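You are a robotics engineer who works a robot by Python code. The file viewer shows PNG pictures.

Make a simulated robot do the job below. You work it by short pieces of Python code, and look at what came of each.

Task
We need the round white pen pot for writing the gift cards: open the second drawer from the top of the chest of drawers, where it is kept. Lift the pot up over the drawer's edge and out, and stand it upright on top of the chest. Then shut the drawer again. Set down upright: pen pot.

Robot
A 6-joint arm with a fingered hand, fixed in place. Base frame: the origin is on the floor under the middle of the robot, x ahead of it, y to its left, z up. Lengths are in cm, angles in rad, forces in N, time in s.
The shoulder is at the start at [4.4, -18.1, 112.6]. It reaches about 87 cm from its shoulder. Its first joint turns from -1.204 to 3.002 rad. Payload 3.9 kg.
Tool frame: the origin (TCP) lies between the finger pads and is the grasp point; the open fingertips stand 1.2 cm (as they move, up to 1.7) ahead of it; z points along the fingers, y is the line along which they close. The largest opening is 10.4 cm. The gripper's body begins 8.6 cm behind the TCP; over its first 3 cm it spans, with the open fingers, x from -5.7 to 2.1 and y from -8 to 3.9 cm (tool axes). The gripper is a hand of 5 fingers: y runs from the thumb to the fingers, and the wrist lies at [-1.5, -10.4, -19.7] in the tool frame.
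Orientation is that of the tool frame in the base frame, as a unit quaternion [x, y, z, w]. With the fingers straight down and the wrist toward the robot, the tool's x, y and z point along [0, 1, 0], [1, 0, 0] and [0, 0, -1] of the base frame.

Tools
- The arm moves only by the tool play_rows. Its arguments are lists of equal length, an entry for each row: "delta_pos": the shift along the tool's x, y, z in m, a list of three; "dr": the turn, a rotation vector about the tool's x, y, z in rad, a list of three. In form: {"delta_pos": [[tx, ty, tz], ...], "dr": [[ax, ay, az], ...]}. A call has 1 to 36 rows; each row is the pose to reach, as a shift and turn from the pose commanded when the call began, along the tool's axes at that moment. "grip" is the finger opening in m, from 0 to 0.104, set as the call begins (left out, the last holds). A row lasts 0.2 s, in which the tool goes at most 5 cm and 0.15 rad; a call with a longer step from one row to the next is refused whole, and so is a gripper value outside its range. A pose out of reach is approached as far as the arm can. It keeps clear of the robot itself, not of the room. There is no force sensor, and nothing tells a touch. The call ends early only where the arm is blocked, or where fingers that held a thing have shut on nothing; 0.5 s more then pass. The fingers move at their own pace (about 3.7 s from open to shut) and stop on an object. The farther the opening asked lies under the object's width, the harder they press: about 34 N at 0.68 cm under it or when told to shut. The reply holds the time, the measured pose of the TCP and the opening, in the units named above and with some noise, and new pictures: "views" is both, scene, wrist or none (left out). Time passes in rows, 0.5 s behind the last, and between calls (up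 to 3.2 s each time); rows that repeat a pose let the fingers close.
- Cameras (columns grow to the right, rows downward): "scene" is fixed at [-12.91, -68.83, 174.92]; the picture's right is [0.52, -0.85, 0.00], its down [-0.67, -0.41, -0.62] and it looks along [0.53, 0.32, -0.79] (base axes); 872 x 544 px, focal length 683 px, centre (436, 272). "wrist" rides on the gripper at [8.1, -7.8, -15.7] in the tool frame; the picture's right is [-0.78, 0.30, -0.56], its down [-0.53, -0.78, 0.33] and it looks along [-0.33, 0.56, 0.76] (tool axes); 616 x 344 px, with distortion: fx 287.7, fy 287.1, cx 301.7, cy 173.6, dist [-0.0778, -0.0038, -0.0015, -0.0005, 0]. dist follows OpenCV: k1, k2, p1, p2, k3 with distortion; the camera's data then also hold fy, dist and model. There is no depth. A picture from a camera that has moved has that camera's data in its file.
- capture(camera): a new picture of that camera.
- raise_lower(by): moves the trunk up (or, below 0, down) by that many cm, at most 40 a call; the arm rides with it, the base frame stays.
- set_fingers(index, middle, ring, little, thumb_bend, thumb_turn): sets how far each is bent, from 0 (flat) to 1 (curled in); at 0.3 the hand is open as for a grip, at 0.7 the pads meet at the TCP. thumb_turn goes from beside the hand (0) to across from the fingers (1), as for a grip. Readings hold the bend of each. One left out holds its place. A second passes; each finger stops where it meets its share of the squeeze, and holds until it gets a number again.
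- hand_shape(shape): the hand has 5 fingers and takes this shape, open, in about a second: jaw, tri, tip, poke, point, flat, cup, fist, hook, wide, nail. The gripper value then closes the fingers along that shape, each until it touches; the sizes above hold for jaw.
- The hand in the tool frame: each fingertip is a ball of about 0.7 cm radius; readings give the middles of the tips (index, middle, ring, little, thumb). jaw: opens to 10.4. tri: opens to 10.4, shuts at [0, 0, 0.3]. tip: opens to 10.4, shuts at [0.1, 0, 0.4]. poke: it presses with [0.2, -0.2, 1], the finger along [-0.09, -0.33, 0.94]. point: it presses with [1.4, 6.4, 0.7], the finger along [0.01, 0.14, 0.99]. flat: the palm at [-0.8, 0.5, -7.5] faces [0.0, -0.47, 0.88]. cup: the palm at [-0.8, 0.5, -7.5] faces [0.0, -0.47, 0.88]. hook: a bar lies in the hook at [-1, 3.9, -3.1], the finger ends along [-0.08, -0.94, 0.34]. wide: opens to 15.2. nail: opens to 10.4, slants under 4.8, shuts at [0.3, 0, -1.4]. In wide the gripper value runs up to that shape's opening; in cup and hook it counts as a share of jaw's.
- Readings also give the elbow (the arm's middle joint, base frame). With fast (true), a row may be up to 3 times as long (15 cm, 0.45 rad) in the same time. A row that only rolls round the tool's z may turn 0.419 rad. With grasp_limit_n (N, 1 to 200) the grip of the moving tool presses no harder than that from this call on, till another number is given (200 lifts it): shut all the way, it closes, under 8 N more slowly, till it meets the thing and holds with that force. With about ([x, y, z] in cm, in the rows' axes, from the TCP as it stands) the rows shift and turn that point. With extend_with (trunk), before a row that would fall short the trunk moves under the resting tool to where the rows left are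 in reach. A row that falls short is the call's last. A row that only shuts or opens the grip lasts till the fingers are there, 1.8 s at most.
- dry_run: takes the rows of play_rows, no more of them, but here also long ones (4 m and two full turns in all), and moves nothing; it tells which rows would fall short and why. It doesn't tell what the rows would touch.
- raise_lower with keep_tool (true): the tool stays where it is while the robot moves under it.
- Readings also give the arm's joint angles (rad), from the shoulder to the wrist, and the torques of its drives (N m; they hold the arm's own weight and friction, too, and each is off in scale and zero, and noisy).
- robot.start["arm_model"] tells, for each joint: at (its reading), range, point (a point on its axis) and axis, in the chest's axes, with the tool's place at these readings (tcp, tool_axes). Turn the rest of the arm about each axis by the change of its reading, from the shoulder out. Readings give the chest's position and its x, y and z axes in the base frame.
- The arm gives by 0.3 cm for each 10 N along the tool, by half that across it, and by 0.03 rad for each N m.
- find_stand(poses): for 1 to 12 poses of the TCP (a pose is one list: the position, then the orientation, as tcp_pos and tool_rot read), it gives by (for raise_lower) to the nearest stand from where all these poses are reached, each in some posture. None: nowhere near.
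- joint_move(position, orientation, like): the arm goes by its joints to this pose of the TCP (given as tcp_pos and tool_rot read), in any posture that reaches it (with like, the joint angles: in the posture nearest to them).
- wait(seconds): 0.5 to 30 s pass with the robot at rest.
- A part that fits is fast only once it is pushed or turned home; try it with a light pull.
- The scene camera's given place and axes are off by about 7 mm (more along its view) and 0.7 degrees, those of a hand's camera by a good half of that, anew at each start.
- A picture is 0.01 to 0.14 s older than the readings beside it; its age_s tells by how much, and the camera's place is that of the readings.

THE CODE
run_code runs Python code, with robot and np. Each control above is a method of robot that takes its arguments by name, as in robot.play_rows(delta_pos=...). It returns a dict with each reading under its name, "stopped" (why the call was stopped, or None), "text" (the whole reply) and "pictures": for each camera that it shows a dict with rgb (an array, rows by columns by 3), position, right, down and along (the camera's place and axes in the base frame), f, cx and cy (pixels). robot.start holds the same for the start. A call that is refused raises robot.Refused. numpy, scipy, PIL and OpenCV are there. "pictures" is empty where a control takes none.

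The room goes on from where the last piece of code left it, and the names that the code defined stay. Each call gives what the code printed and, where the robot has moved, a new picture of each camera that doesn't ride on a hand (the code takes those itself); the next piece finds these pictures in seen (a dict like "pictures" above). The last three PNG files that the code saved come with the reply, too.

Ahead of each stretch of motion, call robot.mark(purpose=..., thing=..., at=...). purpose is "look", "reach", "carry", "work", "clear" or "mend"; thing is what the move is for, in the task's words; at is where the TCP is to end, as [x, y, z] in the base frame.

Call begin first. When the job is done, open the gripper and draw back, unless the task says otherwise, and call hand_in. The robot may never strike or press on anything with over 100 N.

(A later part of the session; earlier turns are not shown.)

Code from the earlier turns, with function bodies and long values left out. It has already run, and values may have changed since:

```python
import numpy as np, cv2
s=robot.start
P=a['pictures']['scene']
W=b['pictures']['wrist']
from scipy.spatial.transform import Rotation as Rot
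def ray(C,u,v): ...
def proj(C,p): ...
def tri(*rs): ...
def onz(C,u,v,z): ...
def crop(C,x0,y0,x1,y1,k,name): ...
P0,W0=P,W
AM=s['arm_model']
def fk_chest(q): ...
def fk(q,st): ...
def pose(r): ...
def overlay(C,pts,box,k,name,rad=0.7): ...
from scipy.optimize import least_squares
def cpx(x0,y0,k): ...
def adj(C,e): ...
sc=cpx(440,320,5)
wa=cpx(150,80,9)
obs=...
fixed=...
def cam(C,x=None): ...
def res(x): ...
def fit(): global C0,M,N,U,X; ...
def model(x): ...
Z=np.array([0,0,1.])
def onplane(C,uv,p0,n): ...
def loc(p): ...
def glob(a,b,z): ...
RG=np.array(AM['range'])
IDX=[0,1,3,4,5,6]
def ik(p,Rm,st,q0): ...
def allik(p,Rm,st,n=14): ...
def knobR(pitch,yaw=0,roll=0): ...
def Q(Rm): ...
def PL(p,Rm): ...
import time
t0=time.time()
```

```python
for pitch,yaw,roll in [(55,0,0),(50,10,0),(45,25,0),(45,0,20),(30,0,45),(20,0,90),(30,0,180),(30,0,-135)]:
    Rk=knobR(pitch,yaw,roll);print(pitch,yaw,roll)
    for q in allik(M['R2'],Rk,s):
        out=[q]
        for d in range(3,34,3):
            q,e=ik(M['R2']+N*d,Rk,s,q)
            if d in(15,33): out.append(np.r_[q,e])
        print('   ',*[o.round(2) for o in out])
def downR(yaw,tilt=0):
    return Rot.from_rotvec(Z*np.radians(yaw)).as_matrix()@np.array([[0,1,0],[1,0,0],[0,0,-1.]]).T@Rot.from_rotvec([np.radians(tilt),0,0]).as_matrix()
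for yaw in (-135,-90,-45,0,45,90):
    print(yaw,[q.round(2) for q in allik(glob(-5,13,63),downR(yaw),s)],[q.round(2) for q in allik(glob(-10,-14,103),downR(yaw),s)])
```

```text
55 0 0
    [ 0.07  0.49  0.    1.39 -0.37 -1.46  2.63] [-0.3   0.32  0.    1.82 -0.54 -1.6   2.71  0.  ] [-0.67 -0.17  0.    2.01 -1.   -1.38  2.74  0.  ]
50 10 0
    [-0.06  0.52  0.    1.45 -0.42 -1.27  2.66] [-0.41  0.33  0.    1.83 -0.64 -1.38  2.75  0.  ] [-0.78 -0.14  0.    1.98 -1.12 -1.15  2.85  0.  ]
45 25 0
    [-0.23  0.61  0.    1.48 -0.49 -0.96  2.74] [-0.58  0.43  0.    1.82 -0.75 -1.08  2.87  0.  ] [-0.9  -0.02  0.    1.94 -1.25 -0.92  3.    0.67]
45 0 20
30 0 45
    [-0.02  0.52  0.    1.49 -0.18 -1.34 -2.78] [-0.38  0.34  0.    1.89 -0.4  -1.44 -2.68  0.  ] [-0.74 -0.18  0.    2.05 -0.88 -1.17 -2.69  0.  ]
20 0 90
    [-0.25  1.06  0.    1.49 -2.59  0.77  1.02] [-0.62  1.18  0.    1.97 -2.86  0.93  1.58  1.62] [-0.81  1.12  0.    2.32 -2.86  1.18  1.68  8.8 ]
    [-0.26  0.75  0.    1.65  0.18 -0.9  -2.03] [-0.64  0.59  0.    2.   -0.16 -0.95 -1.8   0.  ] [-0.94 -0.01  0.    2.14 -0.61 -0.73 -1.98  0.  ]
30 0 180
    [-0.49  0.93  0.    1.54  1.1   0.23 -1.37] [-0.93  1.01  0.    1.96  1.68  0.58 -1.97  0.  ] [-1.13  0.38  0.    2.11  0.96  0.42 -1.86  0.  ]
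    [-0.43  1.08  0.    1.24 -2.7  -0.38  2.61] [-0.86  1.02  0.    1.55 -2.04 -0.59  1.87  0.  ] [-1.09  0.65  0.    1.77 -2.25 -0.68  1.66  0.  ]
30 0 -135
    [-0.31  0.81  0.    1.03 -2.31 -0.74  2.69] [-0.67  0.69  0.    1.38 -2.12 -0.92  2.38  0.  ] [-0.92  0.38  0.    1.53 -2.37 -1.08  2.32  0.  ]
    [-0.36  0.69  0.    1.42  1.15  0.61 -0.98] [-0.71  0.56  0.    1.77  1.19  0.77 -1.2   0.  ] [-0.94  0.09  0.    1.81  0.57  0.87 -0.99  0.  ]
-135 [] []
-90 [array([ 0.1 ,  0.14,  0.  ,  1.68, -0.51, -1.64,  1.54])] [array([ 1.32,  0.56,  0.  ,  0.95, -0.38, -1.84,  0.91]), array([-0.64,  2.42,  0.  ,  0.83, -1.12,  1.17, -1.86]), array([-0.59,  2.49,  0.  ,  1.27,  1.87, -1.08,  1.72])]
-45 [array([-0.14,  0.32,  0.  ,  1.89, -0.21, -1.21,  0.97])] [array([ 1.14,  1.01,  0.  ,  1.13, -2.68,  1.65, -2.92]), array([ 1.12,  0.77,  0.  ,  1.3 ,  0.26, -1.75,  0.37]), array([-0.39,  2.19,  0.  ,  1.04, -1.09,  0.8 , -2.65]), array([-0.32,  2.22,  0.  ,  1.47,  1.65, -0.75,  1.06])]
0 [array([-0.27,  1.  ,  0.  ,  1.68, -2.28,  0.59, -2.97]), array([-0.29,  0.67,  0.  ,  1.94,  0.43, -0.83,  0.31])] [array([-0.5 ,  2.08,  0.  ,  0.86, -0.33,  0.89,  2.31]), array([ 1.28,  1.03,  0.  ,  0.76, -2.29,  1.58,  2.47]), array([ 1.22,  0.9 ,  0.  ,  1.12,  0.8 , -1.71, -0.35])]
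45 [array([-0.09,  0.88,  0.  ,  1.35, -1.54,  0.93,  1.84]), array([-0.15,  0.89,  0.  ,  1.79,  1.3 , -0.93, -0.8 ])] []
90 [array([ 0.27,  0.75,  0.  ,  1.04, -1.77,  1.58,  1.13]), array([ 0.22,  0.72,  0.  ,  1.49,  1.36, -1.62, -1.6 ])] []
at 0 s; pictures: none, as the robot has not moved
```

```python
from scipy.spatial.transform import Slerp
from scipy.interpolate import CubicSpline, PchipInterpolator
st=s;CP,CR=pose(s)
def rows(path,p0=None,R0=None):
    p0=CP if p0 is None else p0;R0=CR if R0 is None else R0
    return dict(delta_pos=[(R0.T@(p-p0)/100).tolist() for p,_ in path],dr=[Rot.from_matrix(R0.T@R_).as_rotvec().tolist() for _,R_ in path])
def retime(dense,v=4.0,w=0.13,ramp=3):
    ds=np.array([max(np.linalg.norm(b[0]-a[0])/v,Rot.from_matrix(a[1].T@b[1]).magnitude()/w,1e-9) for a,b in zip(dense[:-1],dense[1:])])
    S=np.r_[0,np.cumsum(ds)];n=1
    while True:
        i=np.arange(n);sp=np.minimum(1,np.minimum((i+.7)/ramp,(n-i-.3)/ramp))
        if sp.sum()>=S[-1]:break
        n+=1
    ss=np.minimum(np.cumsum(sp)/sp.sum()*S[-1],S[-1])
    Pn=np.array([d[0] for d in dense]);sl=Slerp(S,Rot.from_matrix([d[1] for d in dense]))
    return [(np.array([np.interp(x,S,Pn[:,k]) for k in range(3)]),sl(x).as_matrix()) for x in ss]
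def line(a,b,n=40):
    sl=Slerp([0,1],Rot.from_matrix([a[1],b[1]]))
    return [(a[0]+(b[0]-a[0])*t,sl(t).as_matrix()) for t in np.linspace(0,1,n)]
def check(path,q=None,every=2):
    q=st['joint angles'] if q is None else q
    for i,(p,R_) in enumerate(path):
        q,e=ik(p,R_,st,q);pts=fk(q,st)[2]
        if i%every==0 or i==len(path)-1 or e>.3: print(i,'tcp',loc(p).round(0),'q',q[IDX].round(2),'e',round(e,1),'elb',loc(pts[3]).round(0),'wr',loc(pts[5]).round(0),'cam',loc(p+R_@[8.1,-7.8,-15.7]).round(0))
    return q
RK=knobR(50,2)
G=M['R2']-0.4*N+0.55*Z
PRE=G+7*N+3*Z
path=retime(line((CP,CR),(PRE,RK)));print(len(path));q=check(path)
full=path+[(G,RK)]+[(G+N*d,RK) for d in (10,20,24,27,30,32,34,36)]
print(robot.dry_run(**rows(full))['text'])
```

```text
21
0 tcp [-13.  20. 122.] q [ 1.27  1.69  2.22  1.96 -1.91  0.7 ] e 1.0 elb [-40.  29. 117.] wr [-21.  26. 142.] cam [-13.  31. 137.]
1 tcp [-13.  19. 120.] q [ 1.25  1.68  2.25  1.91 -1.91  0.78] e 2.6 elb [-39.  29. 117.] wr [-20.  26. 141.] cam [-12.  31. 135.]
2 tcp [-14.  19. 117.] q [ 1.2   1.66  2.32  1.83 -1.93  0.91] e 4.9 elb [-39.  29. 117.] wr [-18.  27. 140.] cam [-12.  30. 133.]
3 tcp [-14.  18. 114.] q [ 1.14  1.63  2.4   1.73 -1.95  1.08] e 7.2 elb [-38.  28. 116.] wr [-15.  28. 138.] cam [-12.  29. 129.]
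4 tcp [-14.  17. 111.] q [ 1.05  1.58  2.49  1.6  -2.    1.27] e 9.2 elb [-37.  27. 115.] wr [-13.  28. 135.] cam [-12.  29. 126.]
5 tcp [-15.  16. 108.] q [ 0.9   1.56  2.51  1.44 -2.01  1.39] e 10.9 elb [-36.  26. 114.] wr [-10.  27. 133.] cam [-11.  28. 123.]
6 tcp [-15.  16. 105.] q [ 0.71  1.51  2.51  1.23 -2.01  1.5 ] e 12.3 elb [-35.  25. 112.] wr [ -8.  25. 129.] cam [-11.  27. 120.]
7 tcp [-16.  15. 102.] q [ 0.45  1.4   2.51  0.9  -2.01  1.6 ] e 13.0 elb [-34.  25. 108.] wr [ -6.  23. 123.] cam [-11.  26. 117.]
8 tcp [-16.  14.  99.] q [ 0.15  0.87  2.51  0.02 -2.01  1.33] e 12.4 elb [-30.  31.  91.] wr [ -7.  26. 111.] cam [-10.  25. 114.]
9 tcp [-16.  14.  96.] q [ 0.07  0.76  2.51 -0.16 -2.01  1.38] e 10.8 elb [-30.  34.  89.] wr [ -7.  27. 108.] cam [-10.  24. 111.]
10 tcp [-17.  13.  93.] q [-0.14  0.83  2.51 -0.22 -1.93  1.66] e 9.1 elb [-34.  36.  90.] wr [ -8.  28. 105.] cam [-10.  23. 108.]
11 tcp [-17.  12.  90.] q [-0.38  0.94  2.51 -0.25 -1.85  2.01] e 7.2 elb [-38.  37.  94.] wr [ -9.  30. 101.] cam [-10.  21. 106.]
12 tcp [-17.  11.  87.] q [-0.53  1.04  2.49 -0.24 -1.82  2.29] e 5.5 elb [-40.  36.  97.] wr [-10.  30.  99.] cam [-10.  20. 103.]
13 tcp [-18.  11.  84.] q [-0.61  1.1   2.41 -0.21 -1.76  2.53] e 3.9 elb [-41.  36.  99.] wr [-11.  29.  96.] cam [-10.  19. 100.]
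14 tcp [-18.  10.  81.] q [-0.66  1.15  2.33 -0.16 -1.7   2.72] e 2.0 elb [-41.  35. 101.] wr [-12.  27.  94.] cam [-10.  17.  97.]
16 tcp [-19.   9.  75.] q [-0.42  0.74  2.11 -0.32 -1.63  2.57] e 0.0 elb [-38.  42.  90.] wr [-12.  25.  89.] cam [-11.  14.  91.]
18 tcp [-20.   7.  69.] q [-0.24  0.53  1.85 -0.43 -1.58  2.64] e 0.0 elb [-32.  45.  85.] wr [-11.  22.  83.] cam [-12.  12.  86.]
20 tcp [-20.   7.  67.] q [-0.18  0.48  1.74 -0.44 -1.57  2.72] e 0.0 elb [-30.  44.  84.] wr [-10.  21.  81.] cam [-12.  11.  84.]
would fall short: row 1, 2, 3, 4, 5, 6, 7, 8, 9, 10, 11, 12, 13, 14, 15, 16, 17, 18, 19, 20, 21, 22, 23, 24, 25, 26, 27, 28, 29, 30 (row 1: the arm can't take that pose from this posture; short by 0.7 cm and 0.035 rad; no clear posture reaches the last pose from here; it does with the tool turned by [0.14, -0.14, 0.175] rad about the base axes; with extend_with the robot looks for a place from which the rows are in reach)
fingertips at the last pose, as now bent (base frame): [[8.0, -37.3, 64.3], [7.0, -36.5, 63.2], [5.9, -35.4, 62.4], [4.3, -33.7, 62.9], [15.6, -28.3, 64.0]]
at 0 s; pictures: scene
```

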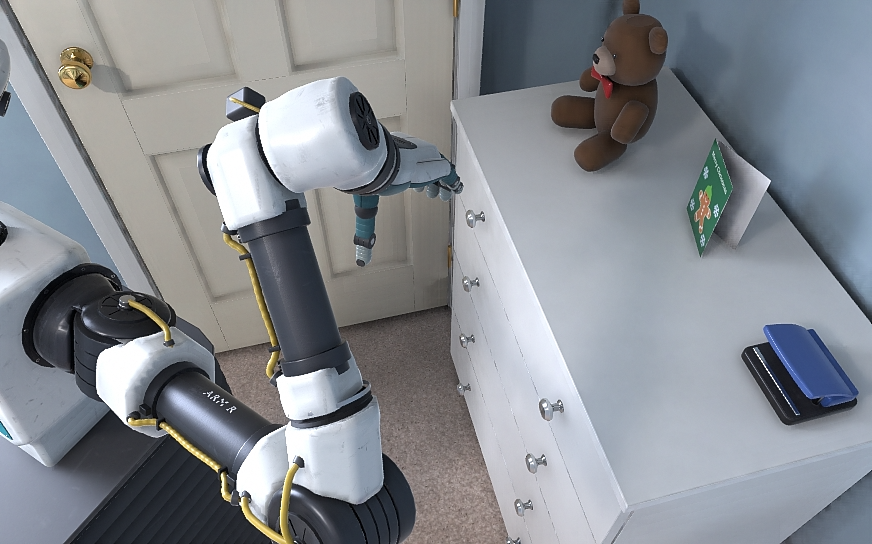

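```python
def boxdist(l,lo,hi):
    d=np.maximum(np.array(lo)-l,l-np.array(hi));return np.linalg.norm(np.maximum(d,0),axis=-1)+np.minimum(d.max(-1),0)
BOX=[([-40,-47,0],[40,-1.4,94.8])]
HAND=np.array([[.6,5.9,.3,1],[-2.8,6,0,1],[-4.3,5.7,-1.9,1],[0,-6,.2,1],[-1.5,2,-8,4.3],[-1.5,-4,-11,4.5],[8.1,-7.8,-15.7,3.5],[-1.5,-10.4,-19.7,6.5]])
LA=np.array([U,N,Z])
def spheres(q,st_,extra=None):
    p,R_,pts=fk(q,st_);H=HAND if extra is None else np.r_[HAND,extra]
    c=np.r_[p+H[:,:3]@R_.T,[pts[3],pts[4],(pts[4]+pts[5])/2]];r=np.r_[H[:,3],7,6,5]
    return p,R_,(c-C0)@LA.T,r
def plan(qa,qb,boxes,clear=5,extra=None,K=3,n=15,margin=.12):
    qa=np.array(qa);qb=np.array(qb);T=np.linspace(0,1,n)
    def qs(x,T):
        Qs=qa+np.outer(T,qb-qa);Qs[:,IDX]+=np.sin(np.pi*np.outer(T,np.arange(1,K+1)))@x.reshape(K,6);return Qs
    def f(x):
        Qs=qs(x,T);S_=[spheres(q,st,extra) for q in Qs];r=[]
        r+=list(np.diff([a[0] for a in S_],axis=0).ravel()/4)
        r+=[Rot.from_matrix(a[1].T@b[1]).magnitude()/.13 for a,b in zip(S_[:-1],S_[1:])]
        r+=list(np.diff(Qs,axis=0).ravel()/.2)
        for a in S_[1:-1]:
            for lo,hi in boxes: r+=list(np.maximum(0,clear-(boxdist(a[2],lo,hi)-a[3]))*1.5)
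        r+=list((np.maximum(0,Qs[1:-1]-(RG[:,1]-margin))+np.maximum(0,RG[:,0]+margin-Qs[1:-1]))[:,IDX].ravel()*60)
        return np.array(r)
    o=least_squares(f,np.zeros(K*6),max_nfev=25)
    Qs=qs(o.x,np.linspace(0,1,80))
    print('min clearance',[round(min((boxdist(a[2],lo,hi)-a[3]).min() for a in [spheres(q,st,extra) for q in Qs]),1) for lo,hi in boxes])
    return Qs
def todense(Qs,A,B):
    F=[fk(q,st)[:2] for q in Qs];n=len(F)
    e0=A[0]-F[0][0];e1=B[0]-F[-1][0];r0=Rot.from_matrix(A[1]@F[0][1].T).as_rotvec();r1=Rot.from_matrix(B[1]@F[-1][1].T).as_rotvec()
    return [(p+e0*(1-t)+e1*t,(Rot.from_rotvec(r0*(1-t)+r1*t)*Rot.from_matrix(R_)).as_matrix()) for (p,R_),t in zip(F,np.linspace(0,1,n))]
PRE=G+6*N+1.5*Z
qpre,e=ik(PRE,RK,st,q)
Qs=plan(st['joint angles'],qpre,BOX,margin=.17)
path=retime(todense(Qs,(CP,CR),(PRE,RK)));print(len(path));check(path)
full=path+[(G,RK)]+[(G+N*d,RK) for d in (10,20,24,27,30,32,34,36)]
print(robot.dry_run(**rows(full))['text'])
```

```text
min clearance [np.float64(4.1)]
24
0 tcp [-13.  19. 122.] q [ 1.26  1.68  2.21  1.94 -1.9   0.69] e 0.3 elb [-39.  29. 117.] wr [-21.  26. 142.] cam [-12.  30. 138.]
1 tcp [-12.  17. 121.] q [ 1.2   1.66  2.22  1.84 -1.89  0.73] e 0.3 elb [-39.  28. 117.] wr [-19.  25. 141.] cam [-10.  29. 137.]
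2 tcp [-10.  14. 120.] q [ 1.1   1.6   2.24  1.67 -1.88  0.8 ] e 0.3 elb [-37.  27. 116.] wr [-17.  23. 139.] cam [ -8.  26. 135.]
4 tcp [ -7.   8. 117.] q [ 0.92  1.45  2.28  1.25 -1.88  0.95] e 0.3 elb [-34.  24. 112.] wr [-13.  20. 135.] cam [ -3.  21. 131.]
6 tcp [ -6.   4. 113.] q [ 0.74  1.29  2.29  0.82 -1.88  1.06] e 0.2 elb [-32.  23. 107.] wr [-10.  19. 129.] cam [ -0.  17. 126.]
8 tcp [ -6.   1. 110.] q [ 0.53  1.19  2.31  0.43 -1.83  1.22] e 0.2 elb [-31.  24. 102.] wr [ -8.  19. 123.] cam [  1.  15. 122.]
10 tcp [ -7.   1. 105.] q [ 0.28  1.14  2.34  0.09 -1.81  1.47] e 0.1 elb [-32.  26.  99.] wr [ -7.  21. 116.] cam [  2.  14. 116.]
12 tcp [-10.   3. 100.] q [ 0.1   0.92  2.35 -0.3  -1.84  1.59] e 0.0 elb [-32.  31.  92.] wr [ -6.  23. 109.] cam [  1.  15. 111.]
14 tcp [-13.   7.  94.] q [-0.06  0.71  2.34 -0.58 -1.84  1.78] e 0.0 elb [-31.  37.  87.] wr [ -7.  26. 102.] cam [ -2.  17. 105.]
16 tcp [-15.   9.  87.] q [-0.18  0.56  2.26 -0.68 -1.81  2.05] e 0.0 elb [-31.  43.  85.] wr [-7. 27. 96.] cam [ -4.  18. 100.]
18 tcp [-16.   9.  79.] q [-0.21  0.49  2.08 -0.64 -1.72  2.32] e 0.0 elb [-30.  45.  84.] wr [-7. 26. 90.] cam [-6. 16. 94.]
20 tcp [-18.   7.  71.] q [-0.18  0.47  1.86 -0.54 -1.61  2.54] e 0.0 elb [-30.  45.  84.] wr [-8. 23. 84.] cam [-9. 12. 88.]
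22 tcp [-20.   6.  66.] q [-0.15  0.46  1.68 -0.47 -1.53  2.7 ] e 0.0 elb [-29.  44.  83.] wr [-10.  20.  80.] cam [-12.  10.  83.]
23 tcp [-20.   6.  65.] q [-0.14  0.46  1.66 -0.46 -1.51  2.72] e 0.0 elb [-29.  44.  83.] wr [-10.  20.  79.] cam [-12.  10.  83.]
would fall short: row 29, 30, 31, 32, 33 (row 29: the arm would meet the robot's body; short by 3.1 cm and 0.0 rad; no clear posture reaches the last pose from here; it does with the tool turned by [0.14, -0.14, 0.175] rad about the base axes; with extend_with the robot looks for a place from which the rows are in reach)
fingertips at the last pose, as now bent (base frame): [[8.0, -37.3, 64.3], [7.0, -36.5, 63.2], [5.9, -35.4, 62.4], [4.3, -33.7, 62.9], [15.6, -28.3, 64.0]]
at 0 s; pictures: scene
```

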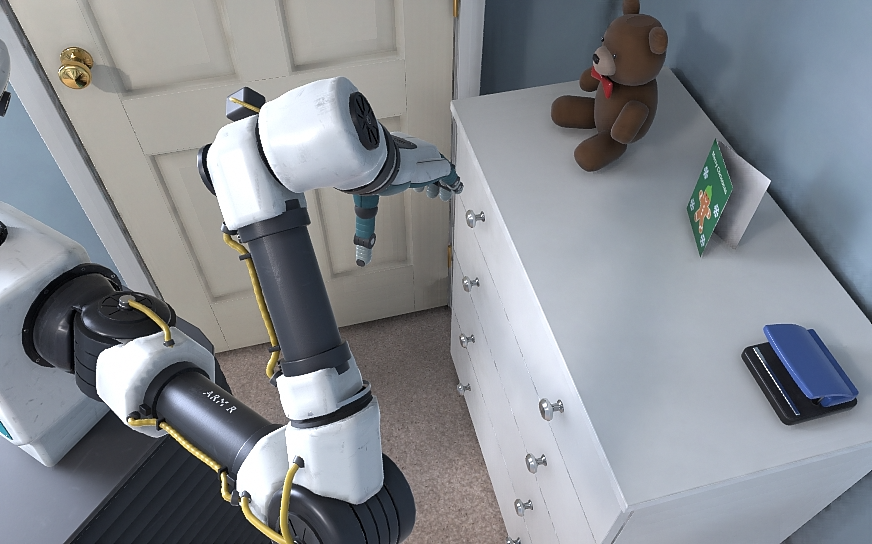

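```python
base=path[:20]
ds=(10,20,24,26,28,30,32,34,36,38)
for pr in [(55,0,0),(55,5,0),(55,10,0),(50,10,0),(50,15,0),(45,20,0),(60,0,0),(50,5,10),(50,10,-15),(45,10,10)]:
    Rk=knobR(*pr)
    full=base+[(PRE,Rk),(G,Rk)]+[(G+N*d,Rk) for d in ds]
    r=robot.dry_run(**rows(full));print(pr,r['text'][:150].replace('\n',' '))
print({k:v for k,v in r.items() if k not in('text','pictures')})
print({23+i:d for i,d in enumerate(ds)})
```

```text
(55, 0, 0) would fall short: row 26, 27, 28, 29, 30, 31, 32 (row 26: the arm would meet the robot's body; short by 0.4 cm and 0.0 rad; no clear posture reaches t
(55, 5, 0) would fall short: row 27, 28, 29, 30, 31, 32 (row 27: the arm would meet the robot's body; short by 1.9 cm and 0.0 rad; no clear posture reaches the l
(55, 10, 0) would fall short: row 27, 28, 29, 30, 31, 32 (row 27: the arm would meet the robot's body; short by 1.2 cm and 0.0 rad; no clear posture reaches the l
(50, 10, 0) would fall short: row 26, 27, 28, 29, 30, 31, 32 (row 26: the arm would meet the robot's body; short by 1.0 cm and 0.0 rad; no clear posture reaches t
(50, 15, 0) would fall short: row 27, 28, 29, 30, 31, 32 (row 27: the arm would meet the robot's body; short by 2.0 cm and 0.0 rad; no clear posture reaches the l
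(45, 20, 0) would fall short: row 27, 28, 29, 30, 31, 32 (row 27: the arm would meet the robot's body; short by 1.1 cm and 0.0 rad; no clear posture reaches the l
(60, 0, 0) would fall short: row 28, 29, 30, 31, 32 (row 28: the arm would meet the robot's body; short by 1.4 cm and 0.0 rad; another posture of the arm reaches
(50, 5, 10) would fall short: row 27, 28, 29, 30, 31, 32 (row 27: the arm would meet the robot's body; short by 2.0 cm and 0.0 rad; no clear posture reaches the l
(50, 10, -15) would fall short: row 26, 27, 28, 29, 30, 31, 32 (row 26: the arm would meet the robot's body; short by 0.8 cm and 0.0 rad; no clear posture reaches t
(45, 10, 10) would fall short: row 26, 27, 28, 29, 30, 31, 32 (row 26: the arm would meet the robot's body; short by 1.3 cm and 0.0 rad; no clear posture reaches t
{'stopped': None, 'would fall short': "row 26, 27, 28, 29, 30, 31, 32 (row 26: the arm would meet the robot's body; short by 1.3 cm and 0.0 rad; no clear posture reaches the last pose from here; it does with the tool turned by [0.122, -0.14, 0.175] rad about the base axes; with extend_with the robot looks for a place from which the rows are in reach)", 'fingertips at the last pose, as now bent (base frame)': [[6.7, -35.9, 63.7], [5.9, -35.1, 62.4], [4.8, -34.0, 61.5], [3.2, -32.3, 61.8], [14.1, -26.9, 64.7]]}
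{23: 10, 24: 20, 25: 24, 26: 26, 27: 28, 28: 30, 29: 32, 30: 34, 31: 36, 32: 38}
at 0 s; pictures: scene
```

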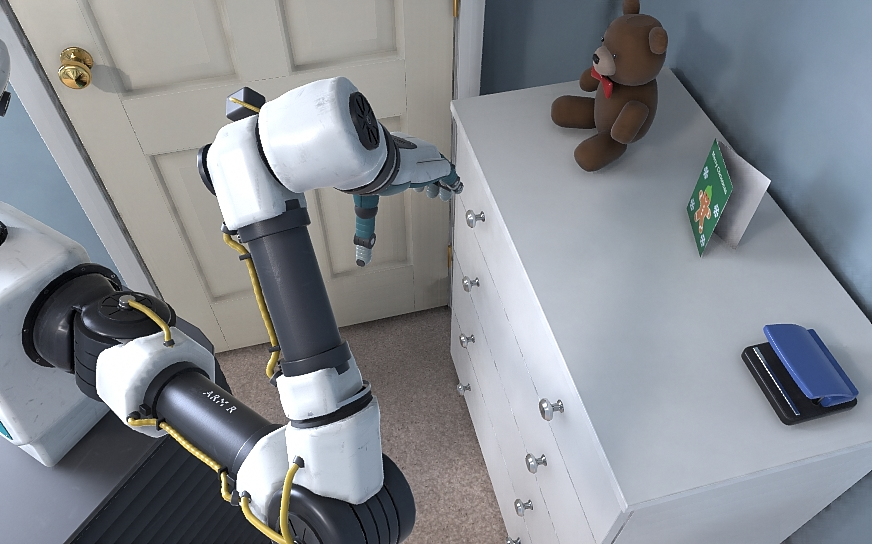

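```python
def kR(pitch,phi,down=0):
    return Rot.from_rotvec(U*np.radians(down)).as_matrix()@Rot.from_rotvec(-N*np.radians(phi)).as_matrix()@knobR(pitch)
print(kR(0,0,20)[:,2])
ds=(5,10,15,20,24,26,28,30,32,34,36,38)
for pr in [(45,10,0),(45,20,0),(35,50,0),(35,70,0),(20,90,10),(0,90,15),(0,120,15),(-15,150,5),(-20,180,0),(-20,-150,10),(-20,-120,15),(-20,-90,20)]:
    Rk=kR(*pr)
    for q in allik(G,Rk,st,10):
        Qs=np.linspace(st['joint angles'],q,21)
        full=todense(Qs,(CP,CR),(G,Rk))[1:]+[(G+N*d,Rk) for d in ds]
        try: t=robot.dry_run(**rows(full))['would fall short']
        except Exception as ex: t=str(ex)
        print(pr,q[IDX].round(2),str(t)[:120])
print({21+i:d for i,d in enumerate(ds)})
```

```text
[ 0.666 -0.662 -0.342]
(35, 50, 0) [-0.34  1.1   1.53 -2.83  0.71  0.4 ] row 19, 20, 21, 22, 23, 24, 25, 26, 27, 28, 29, 30, 31, 32 (row 19: joint 6 at its end (1 is at the shoulder); short by 
(35, 50, 0) [-0.35  0.76  1.59 -0.04 -0.76 -2.72] row 19, 20, 21, 22, 23, 24, 25, 26, 27, 28, 29, 30, 31, 32 (row 19: joint 6 at its end (1 is at the shoulder); short by 
(35, 70, 0) [-0.44  1.14  1.41 -2.68  0.27  0.54] row 19, 20, 21, 22, 23, 24, 25, 26, 27, 28, 29, 30, 31, 32 (row 19: the arm can't take that pose from this posture; shor
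(35, 70, 0) [-0.45  0.84  1.51 -0.02 -0.35 -2.41] row 20, 21, 22, 23, 24, 25, 26, 27, 28, 29, 30, 31, 32 (row 20: joint 6 at its end (1 is at the shoulder); short by 0.9 
(20, 90, 10) [-0.43  1.13  1.39 -2.5   0.22  0.8 ] row 19, 20, 21, 22, 23, 24, 25, 26, 27, 28, 29, 30 (row 19: joint 1 at its end (1 is at the shoulder); short by 5.4 cm a
(20, 90, 10) [-0.45  0.84  1.54  0.06 -0.34 -2.04] 'would fall short'
(0, 90, 15) [-0.27  1.05  1.53 -2.74  0.74  1.14] row 30, 31, 32 (row 30: the arm would meet the robot's body; short by 1.8 cm and 0.0 rad; another posture of the arm rea
(0, 90, 15) [-0.27  0.72  1.62  0.05 -0.83 -1.96] row 30, 31, 32 (row 30: the arm would meet the robot's body; short by 1.5 cm and 0.0 rad; another posture of the arm rea
(0, 120, 15) [-0.42  0.84  1.58  0.09 -0.37 -1.42] 'would fall short'
(0, 120, 15) [-0.41  1.14  1.43 -2.5   0.24  1.45] row 21, 22, 23, 24, 25, 26, 27, 28, 29, 30, 31, 32 (row 21: joint 4 at its end (1 is at the shoulder); short by 2.5 cm a
(-15, 150, 5) [-0.44  1.05  1.32 -2.11 -0.1   1.48] 'would fall short'
(-20, 180, 0) [-0.44  0.81  1.46  0.89  0.36 -1.37] row 18, 19, 32 (row 18: the arm can't take that pose from this posture; short by 2.5 cm and 0.052 rad; another posture o
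(-20, 180, 0) [-0.39  0.99  1.16 -2.6  -0.52  2.34] 'would fall short'
(-20, -150, 10) [-0.27  0.91  0.94 -2.73 -0.83  2.92] 'would fall short'
(-20, -150, 10) [-0.3   0.7   1.14  0.43  0.72 -0.49] 'would fall short'
(-20, -120, 15) [-0.13  0.58  0.9   0.49  1.   -0.13] row 14 (row 14: the arm can't take that pose from this posture; short by 1.5 cm and 0.035 rad; another posture of the ar
(-20, -90, 20) [ 0.02  0.64  0.49 -2.45 -1.24 -2.72] row 15, 16, 17, 18, 19, 20, 21, 22, 23, 24, 25, 26, 27, 28, 29, 30, 31, 32 (row 15: the arm can't take that pose from th
(-20, -90, 20) [-0.05  0.49  0.86  0.75  1.09  0.09] row 14, 30, 31, 32 (row 14: the arm can't take that pose from this posture; short by 4.5 cm and 0.087 rad; no clear post
{21: 5, 22: 10, 23: 15, 24: 20, 25: 24, 26: 26, 27: 28, 28: 30, 29: 32, 30: 34, 31: 36, 32: 38}
at 0 s; pictures: scene
```

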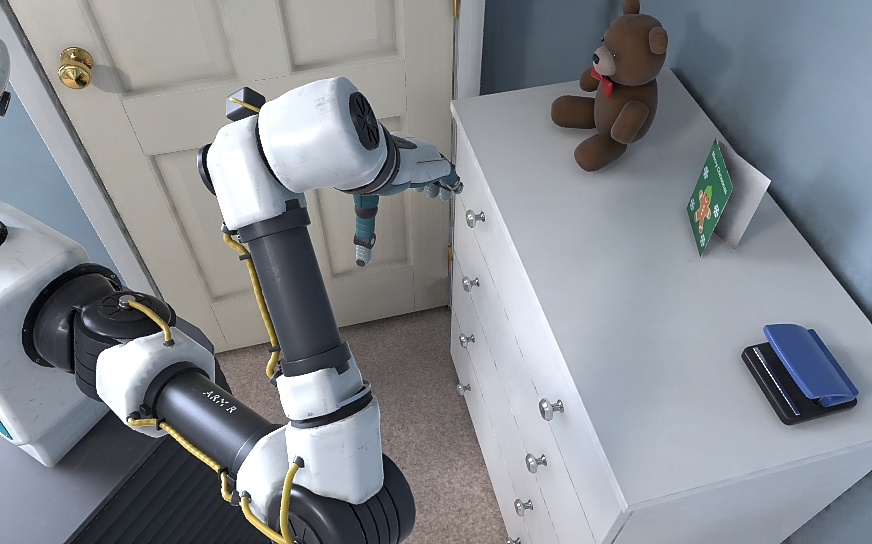

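```python
def dry(full): return robot.dry_run(**rows(full))['text'].split('\n')[0]
for pr in [(0,105,8),(5,100,5),(0,112,5),(5,95,8)]:
    Rk=kR(*pr);q,e=ik(G,Rk,st,[-.4,.8,0,1.6,0.1,-.5,-1.6]);print(pr)
    check([(G+N*d,Rk) for d in range(0,37,3)],q,every=3)
    print(dry(todense(np.linspace(st['joint angles'],q,21),(CP,CR),(G,Rk))[1:]+[(G+N*d,Rk) for d in ds]))
```

```text
(0, 105, 8)
0 tcp [-20.  -0.  64.] q [-0.35  0.72  1.55 -0.16 -0.51 -1.56] e 0.0 elb [-36.  42.  89.] wr [-21.  18.  77.] cam [-30.  14.  71.]
3 tcp [-20.   9.  64.] q [-0.59  0.67  1.75 -0.45 -0.57 -1.29] e 0.0 elb [-40.  47.  91.] wr [-21.  27.  77.] cam [-30.  23.  71.]
6 tcp [-20.  18.  64.] q [-0.76  0.52  1.88 -0.71 -0.59 -1.19] e 0.0 elb [-41.  54.  92.] wr [-21.  36.  77.] cam [-30.  32.  71.]
9 tcp [-20.  27.  64.] q [-0.91  0.3   1.93 -1.01 -0.53 -1.1 ] e 0.0 elb [-40.  62.  94.] wr [-21.  45.  77.] cam [-30.  41.  71.]
12 tcp [-20.  36.  64.] q [-1.05  0.11  1.92 -1.46 -0.44 -0.81] e 0.0 elb [-38.  69.  97.] wr [-21.  54.  77.] cam [-30.  50.  71.]
would fall short: row 32 (row 32: the arm would meet the robot's body; short by 2.2 cm and 0.0 rad; another posture of the arm reaches the last pose; with extend_with the robot looks for a place from which the rows are in reach)
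(5, 100, 5)
0 tcp [-20.  -0.  64.] q [-0.37  0.71  1.49 -0.33 -0.42 -1.54] e 0.0 elb [-36.  42.  89.] wr [-22.  18.  76.] cam [-31.  14.  71.]
3 tcp [-20.   9.  64.] q [-0.6   0.67  1.68 -0.64 -0.5  -1.25] e 0.0 elb [-40.  47.  91.] wr [-22.  27.  76.] cam [-31.  23.  71.]
6 tcp [-20.  18.  64.] q [-0.77  0.53  1.81 -0.89 -0.54 -1.13] e 0.0 elb [-41.  54.  93.] wr [-22.  36.  76.] cam [-31.  32.  71.]
9 tcp [-20.  27.  64.] q [-0.92  0.34  1.87 -1.21 -0.51 -0.99] e 0.0 elb [-40.  61.  94.] wr [-22.  45.  76.] cam [-31.  41.  71.]
12 tcp [-20.  36.  64.] q [-1.05  0.15  1.86 -1.64 -0.47 -0.71] e 0.0 elb [-39.  68.  97.] wr [-22.  54.  76.] cam [-31.  50.  71.]
every row is in reach
(0, 112, 5)
0 tcp [-20.  -0.  64.] q [-0.37  0.72  1.47 -0.41 -0.34 -1.23] e 0.0 elb [-37.  42.  89.] wr [-23.  18.  76.] cam [-30.  15.  69.]
3 tcp [-20.   9.  64.] q [-0.61  0.7   1.66 -0.74 -0.43 -0.89] e 0.0 elb [-40.  47.  92.] wr [-23.  27.  76.] cam [-30.  24.  69.]
6 tcp [-20.  18.  64.] q [-0.79  0.57  1.79 -1.   -0.49 -0.77] e 0.0 elb [-42.  53.  93.] wr [-23.  36.  76.] cam [-30.  33.  69.]
9 tcp [-20.  27.  64.] q [-0.93  0.38  1.86 -1.31 -0.48 -0.63] e 0.0 elb [-41.  60.  95.] wr [-23.  45.  76.] cam [-30.  42.  69.]
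12 tcp [-20.  36.  64.] q [-1.06  0.2   1.86 -1.73 -0.46 -0.37] e 0.0 elb [-40.  67.  98.] wr [-23.  54.  76.] cam [-30.  51.  69.]
every row is in reach
(5, 95, 8)
0 tcp [-20.  -0.  64.] q [-0.35  0.72  1.55 -0.16 -0.55 -1.76] e 0.0 elb [-36.  42.  89.] wr [-21.  18.  77.] cam [-30.  13.  73.]
3 tcp [-20.   9.  64.] q [-0.59  0.66  1.75 -0.43 -0.61 -1.51] e 0.0 elb [-40.  47.  91.] wr [-21.  27.  77.] cam [-30.  22.  73.]
6 tcp [-20.  18.  64.] q [-0.76  0.51  1.88 -0.68 -0.63 -1.42] e 0.0 elb [-40.  54.  92.] wr [-21.  36.  77.] cam [-30.  31.  73.]
9 tcp [-20.  27.  64.] q [-0.9   0.28  1.94 -0.97 -0.56 -1.35] e 0.0 elb [-39.  63.  94.] wr [-21.  45.  77.] cam [-30.  40.  73.]
12 tcp [-20.  36.  64.] q [-1.05  0.09  1.92 -1.41 -0.45 -1.06] e 0.0 elb [-37.  70.  97.] wr [-21.  54.  77.] cam [-30.  49.  73.]
would fall short: row 31, 32 (row 31: the arm would meet the robot's body; short by 1.3 cm and 0.0 rad; another posture of the arm reaches the last pose; with extend_with the robot looks for a place from which the rows are in reach)
at 0 s; pictures: scene
```

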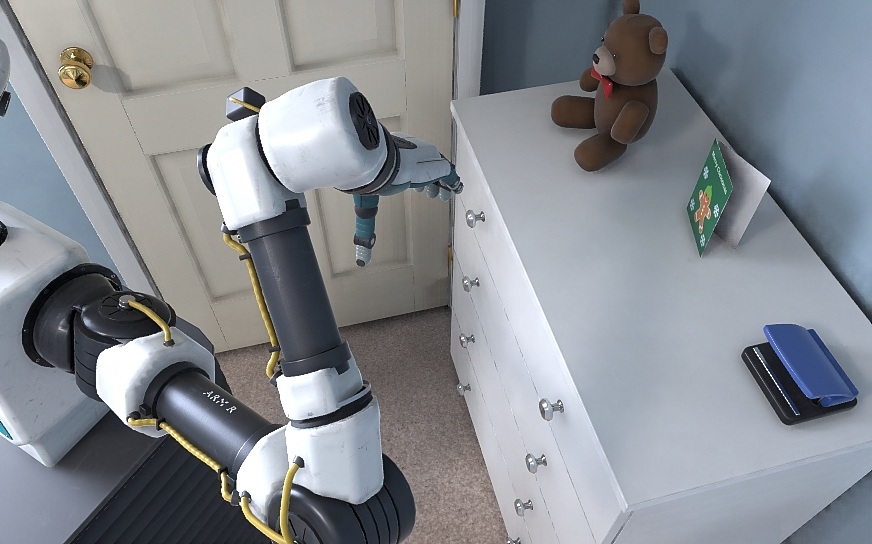

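```python
RK=kR(0,105,5)
G=M['R2'].copy();PRE=G+6.5*N+0.5*Z
qpre,e=ik(PRE,RK,st,[-.4,.8,0,1.6,-.3,-.5,-1.4]);print(qpre,e)
Qs=plan(st['joint angles'],qpre,BOX,margin=.17)
path=retime(todense(Qs,(CP,CR),(PRE,RK)));print(len(path));check(path)
print(dry(path))
```

```text
[-0.533  0.665  0.     1.658 -0.536 -0.519 -1.236] 7.130263334246639e-14
min clearance [np.float64(4.9)]
22
0 tcp [-13.  19. 122.] q [ 1.25  1.69  2.21  1.96 -1.89  0.65] e 0.3 elb [-39.  29. 117.] wr [-20.  25. 142.] cam [-12.  31. 137.]
1 tcp [-12.  18. 120.] q [ 1.17  1.68  2.22  1.92 -1.87  0.59] e 0.3 elb [-39.  29. 117.] wr [-19.  24. 141.] cam [-11.  30. 136.]
2 tcp [-10.  16. 117.] q [ 1.05  1.66  2.24  1.85 -1.82  0.49] e 0.3 elb [-38.  28. 117.] wr [-16.  22. 138.] cam [ -9.  28. 133.]
3 tcp [ -9.  15. 114.] q [ 0.92  1.64  2.26  1.76 -1.78  0.39] e 0.3 elb [-38.  27. 116.] wr [-13.  20. 135.] cam [ -8.  27. 129.]
4 tcp [ -8.  13. 111.] q [ 0.79  1.61  2.28  1.67 -1.74  0.29] e 0.3 elb [-37.  26. 115.] wr [-11.  19. 132.] cam [ -7.  26. 125.]
6 tcp [ -7.  11. 104.] q [ 0.54  1.52  2.32  1.45 -1.69  0.09] e 0.2 elb [-36.  25. 112.] wr [ -8.  17. 125.] cam [ -6.  24. 117.]
8 tcp [-7.  9. 96.] q [ 0.29  1.42  2.34  1.17 -1.63 -0.14] e 0.2 elb [-35.  25. 108.] wr [ -6.  16. 117.] cam [ -6.  23. 109.]
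10 tcp [-8.  7. 89.] q [ 0.02  1.32  2.33  0.87 -1.51 -0.36] e 0.1 elb [-36.  27. 104.] wr [ -6.  17. 109.] cam [ -9.  23. 100.]
12 tcp [-10.   6.  81.] q [-0.27  1.25  2.28  0.54 -1.3  -0.54] e 0.0 elb [-38.  30. 102.] wr [ -9.  18. 100.] cam [-13.  23.  91.]
14 tcp [-13.   6.  76.] q [-0.41  1.03  2.17  0.2  -1.15 -0.83] e 0.0 elb [-39.  35.  96.] wr [-12.  20.  93.] cam [-18.  22.  84.]
16 tcp [-16.   5.  72.] q [-0.51  0.89  2.02 -0.08 -0.93 -1.01] e 0.0 elb [-40.  40.  94.] wr [-16.  22.  86.] cam [-23.  22.  78.]
18 tcp [-19.   5.  68.] q [-0.54  0.76  1.83 -0.34 -0.71 -1.14] e 0.0 elb [-40.  44.  92.] wr [-19.  24.  81.] cam [-27.  22.  74.]
20 tcp [-20.   6.  64.] q [-0.53  0.68  1.68 -0.51 -0.54 -1.22] e 0.0 elb [-39.  46.  90.] wr [-21.  25.  77.] cam [-30.  22.  71.]
21 tcp [-20.   7.  64.] q [-0.53  0.67  1.66 -0.54 -0.52 -1.24] e 0.0 elb [-39.  46.  90.] wr [-21.  25.  76.] cam [-30.  22.  71.]
every row is in reach
at 0 s; pictures: scene
```

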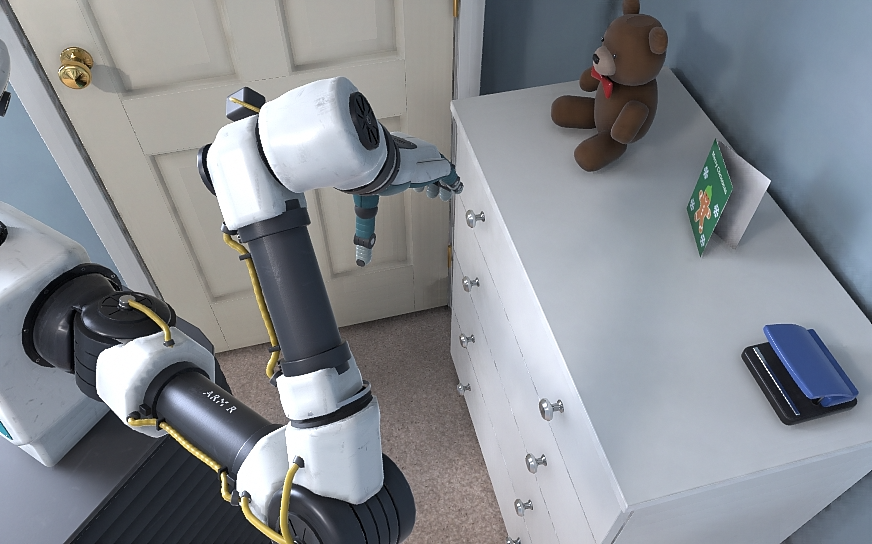

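```python
def show(r):
    for k in('stopped','time','tcp_pos','opening','bend','fingertips','joint angles','joint torques','chest position'): print(k,r.get(k))
    p,R_=pose(r);print('local',loc(p),'err',LA@(p-CP),Rot.from_matrix(CR.T@R_).as_rotvec())
def go(path,**kw):
    global st,CP,CR,P,W
    r=robot.play_rows(**rows(path),views='both',**kw);st=r
    CP,CR=path[-1]
    show(r)
    if r['stopped']: print(r['text']);CP,CR=pose(r)
    P=r['pictures']['scene'];W=r['pictures']['wrist']
    return r
def L(p): return [round(float(v),1) for v in p]
robot.mark(purpose='reach',thing='knob of the second drawer',at=L(G))
r=go(path,grip=0.06);P1,W1,st1=P,W,st
def tipsof(r):
    p,R_=pose(r);return [p+R_@np.array(t) for t in r['fingertips']]
overlay(cam(W),[M['R2'],M['bR2'],M['L2']]+tipsof(st),(0,0,616,344),2,'w.png')
overlay(cam(P),[M['R2'],M['bR2']]+tipsof(st),(420,400,580,520),7,'a.png')
```

```text
stopped None
time 5.7
tcp_pos [32.1, -53.12, 64.12]
opening 5.8
bend [0.47, 0.47, 0.47, 0.47, 0.49, 1.0]
fingertips [[0.62, 3.71, 0.39], [-1.1, 3.74, 0.34], [-2.74, 3.83, -0.03], [-4.13, 4.05, -1.19], [-0.02, -3.68, 0.33]]
joint angles [-0.543, 0.668, 0.0, 1.689, -0.532, -0.545, -1.239]
joint torques [0.37, 8.78, 0.43, 4.41, -0.67, -0.02, -0.08]
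chest position [0.58, -0.43, 113.01]
local [-19.964   6.49   64.12 ] err [ 0.047 -0.01   0.337] [0.004 0.001 0.   ]
at 6 s; pictures: scene, w.png, a.png
```

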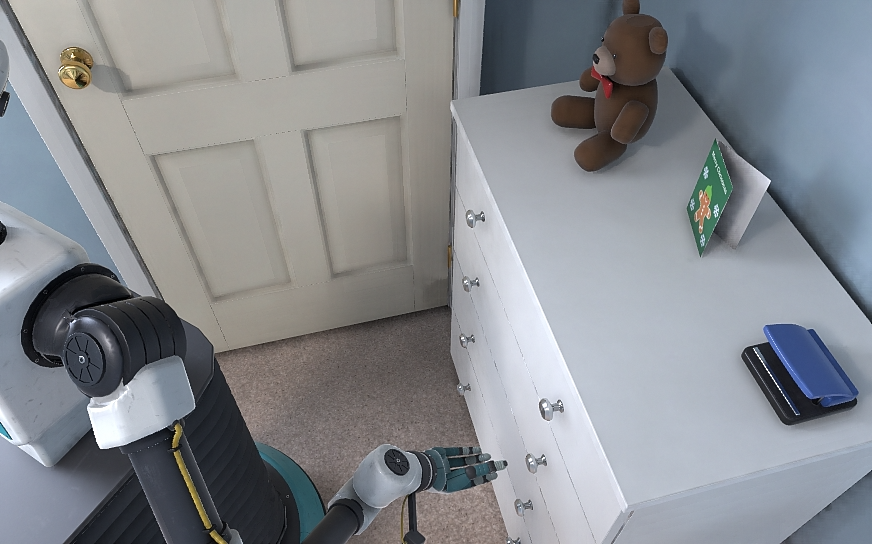

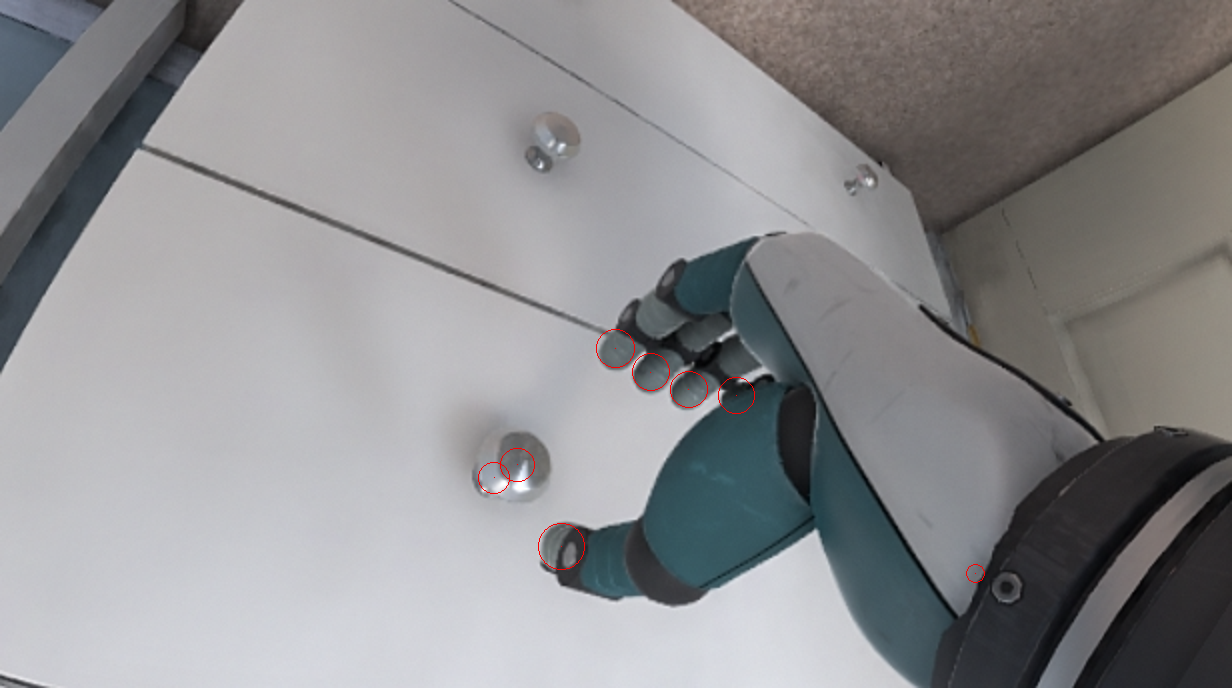

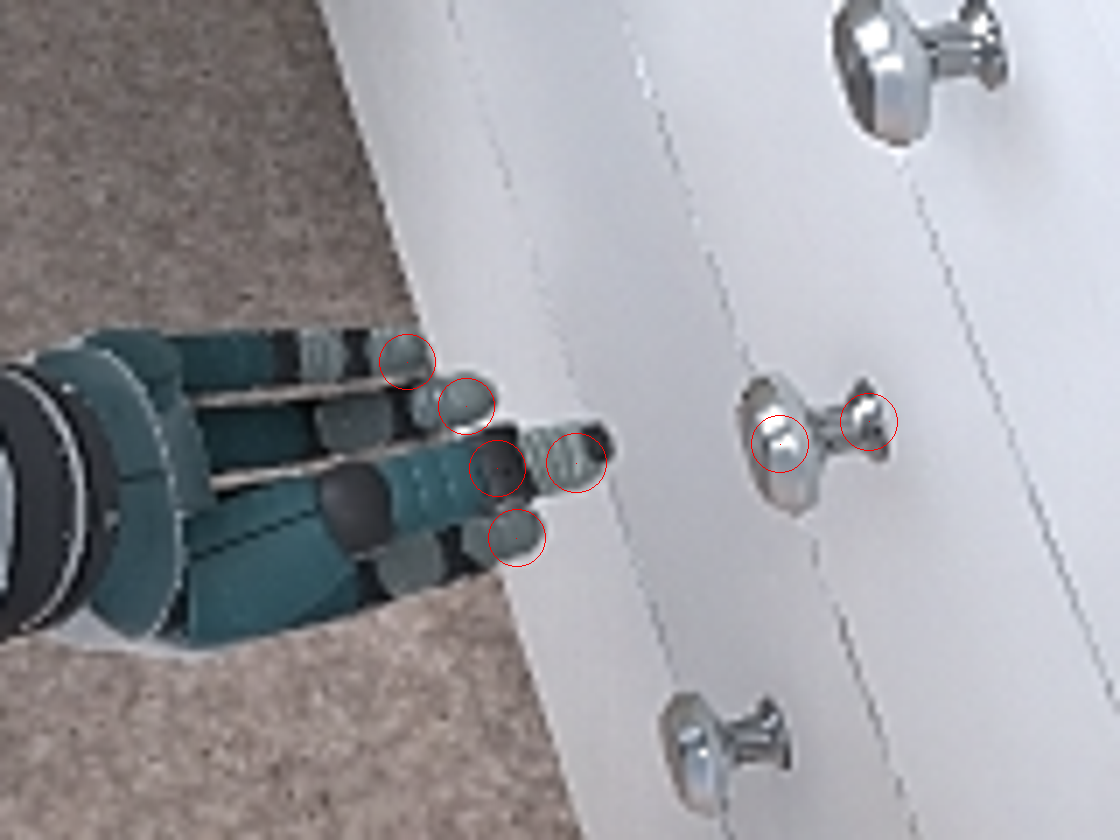

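```python
w2=cpx(0,0,2);s7=cpx(420,400,7);t1=tipsof(st1)
obs+=[(W1,'R2',w2(515,467),.7),(W1,'R3',w2(557,136),.7),(W1,'bR3',w2(539,158),.8),(W1,'L4',w2(866,177),.8)]
fixed+=[(P1,t1[3],s7(405,355),.7),(P1,t1[2],s7(466,401),.7),(P1,t1[0],s7(514,533),.7),(W1,t1[0],w2(617,352),1.5),(W1,t1[1],w2(652,375),1.5),(W1,t1[2],w2(688,392),1.5)]
fit();print(U,N)
```

```text
17.444114932839412
[ -0.826  -0.646  -0.048   0.009   0.009   0.008  -0.347   0.166  -0.576
  -0.002   0.005  -0.007   0.785  50.752 -43.679  20.049  83.125  63.375
  42.085  19.127   2.304  94.864  39.736   1.463  44.699]
[0.167 0.153 0.236 0.001 0.002 0.002 0.065 0.069 0.154 0.002 0.001 0.002
 0.002 0.114 0.048 0.053 0.116 0.103 0.16  0.263 0.042 0.161 0.142 0.093
 0.311]
[ 0.1 -0.  -0.3 -0.3  0.3 -0.1  1.   0.3  0.  -0.2 -0.3  0.1 -0.4  0.
 -0.3 -0.5 -0.3  0.1 -0.1  0.2  0.1 -0.1  0.7 -0.2  0.4  0.5 -0.2  0.1
 -0.2 -1.1 -0.9  0.3  0.4 -0.  -0.2 -0.4 -0.6  0.2  0.9  0.3  0.2 -0.4
  0.4  0.4 -0.4  0.1  0.2 -0.1 -0.3  0.6  0.1 -0.2 -0.  -0.1  0.  -0.7
 -0.1  0.2  1.   0.  -0.1 -1.  -0.3  0.1 -0.4 -0.1 -0.7 -0.2 -0.5  0.5
 -0.   0.9 -0.2  1.3  0.1 -0.5 -0.   0.8 -0.4  0.5  0.1  0.2 -0.5 -0.4
 -0.4 -0.4  0.1 -0.4 -2.1 -1.6 -0.1  1.1  1.1  1.  -1.4  0.7 -1.4 -0.4
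  1.1 -1.4]
{'L2': array([ 64.931, -29.504,  63.375]), 'R2': array([ 36.573, -57.853,  63.375]), 'cFL': array([ 79.889, -16.62 ,  94.864]), 'cFR': array([ 23.684, -72.806,  94.864])}
[0.707 0.707 0.   ] [-0.707  0.707  0.   ]
at 6 s; pictures: none, as the robot has not moved
```

```python
LA=np.array([U,N,Z])
c=robot.capture(camera='wrist');print({k:v for k,v in c.items() if k not in('pictures',)}, c['pictures']['wrist']['position']-W['position'])
G=M['R2']-0.55*N+0.15*RK[:,0]
r=go(retime(line((CP,CR),(G,RK)),v=2.5,ramp=2))
overlay(cam(W),[M['R2'],M['bR2']],(0,0,616,344),2,'w.png')
overlay(cam(P),[],(460,410,580,510),8,'a.png')
```

```text
{'stopped': None, 'text': 'taken', 'taken': ''} [0. 0. 0.]
stopped None
time 7.1
tcp_pos [36.99, -58.39, 63.79]
opening 5.8
bend [0.47, 0.47, 0.47, 0.47, 0.49, 1.0]
fingertips [[0.62, 3.71, 0.39], [-1.1, 3.74, 0.34], [-2.74, 3.83, -0.03], [-4.13, 4.05, -1.19], [-0.02, -3.68, 0.33]]
joint angles [-0.353, 0.698, 0.0, 1.508, -0.33, -0.464, -1.435]
joint torques [2.02, 10.98, 0.46, 4.01, -0.64, 0.11, -0.08]
chest position [0.63, -0.46, 113.01]
local [-20.134  -0.674  63.79 ] err [ 0.06  -0.127  0.454] [0.004 0.002 0.002]
at 7 s; pictures: scene, w.png, a.png
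```

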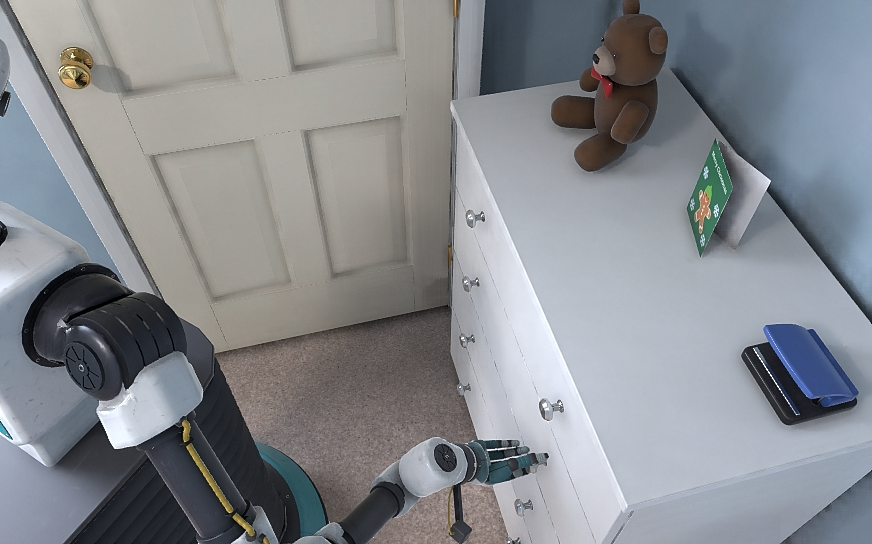

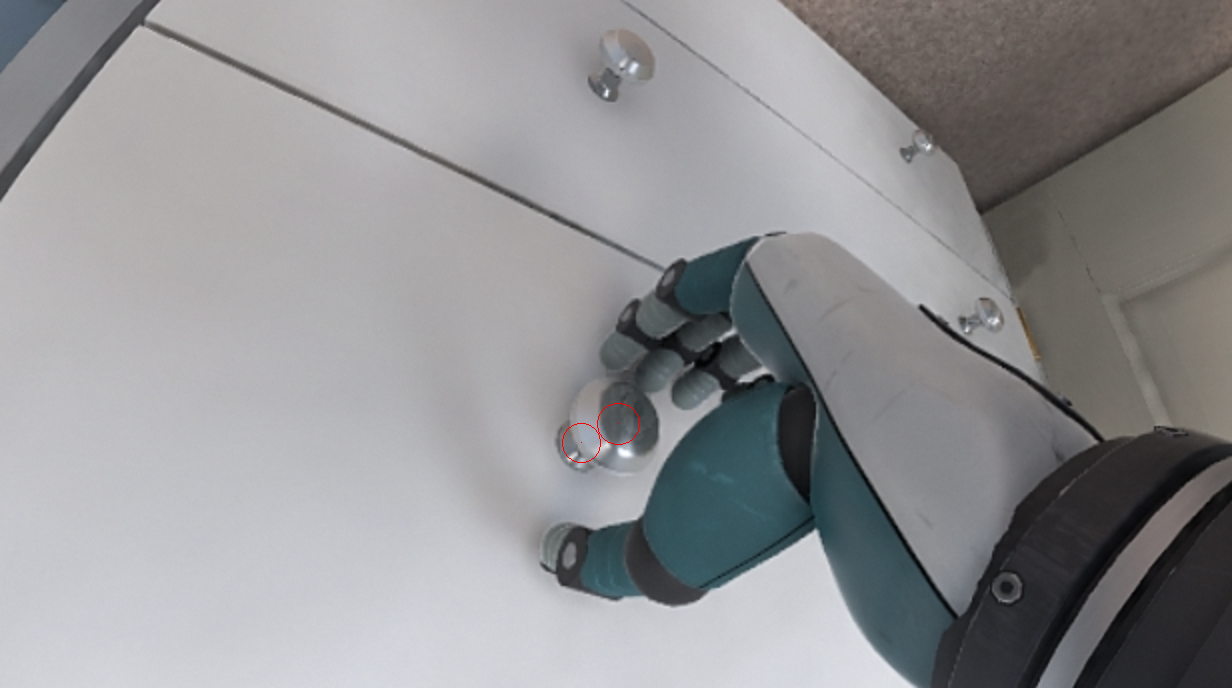

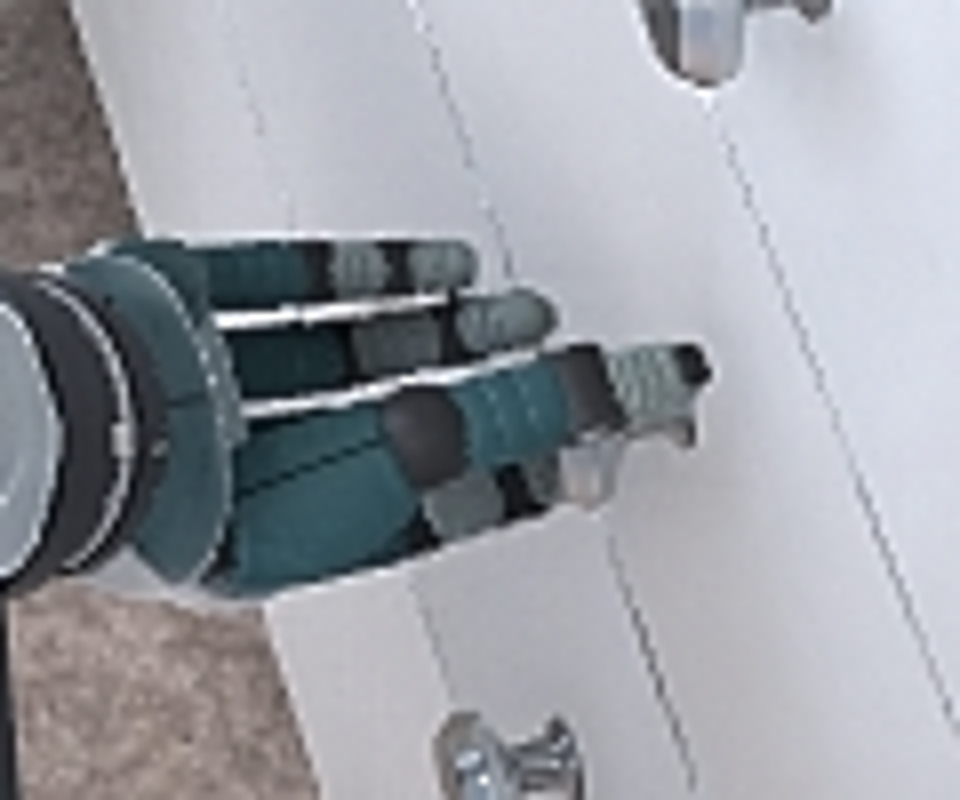

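```python
CP=pose(st)[0]
G=M['R2']-0.62*N+0.1*RK[:,0]+0.03*Z
r=go([(G,RK)]*7,grip=0.015)
overlay(cam(W),[],(200,100,450,320),4,'w.png')
overlay(cam(P),[],(460,410,580,510),8,'a.png')
```

```text
stopped None
time 9.0
tcp_pos [36.94, -58.82, 63.69]
opening 1.7
bend [0.67, 0.66, 0.66, 0.67, 0.62, 1.0]
fingertips [[1.29, 1.04, 0.26], [-1.22, 1.19, 0.16], [-2.64, 1.17, 0.0], [-4.28, 1.38, -1.18], [0.03, -1.24, -0.06]]
joint angles [-0.339, 0.696, 0.0, 1.487, -0.33, -0.457, -1.445]
joint torques [-0.95, 2.2, 0.42, 6.07, 0.4, 2.64, -0.03]
chest position [0.45, -0.48, 112.98]
local [-20.473  -0.943  63.69 ] err [-0.328 -0.325  0.311] [ 0.009  0.002 -0.006]
at 9 s; pictures: scene, w.png, a.png
```

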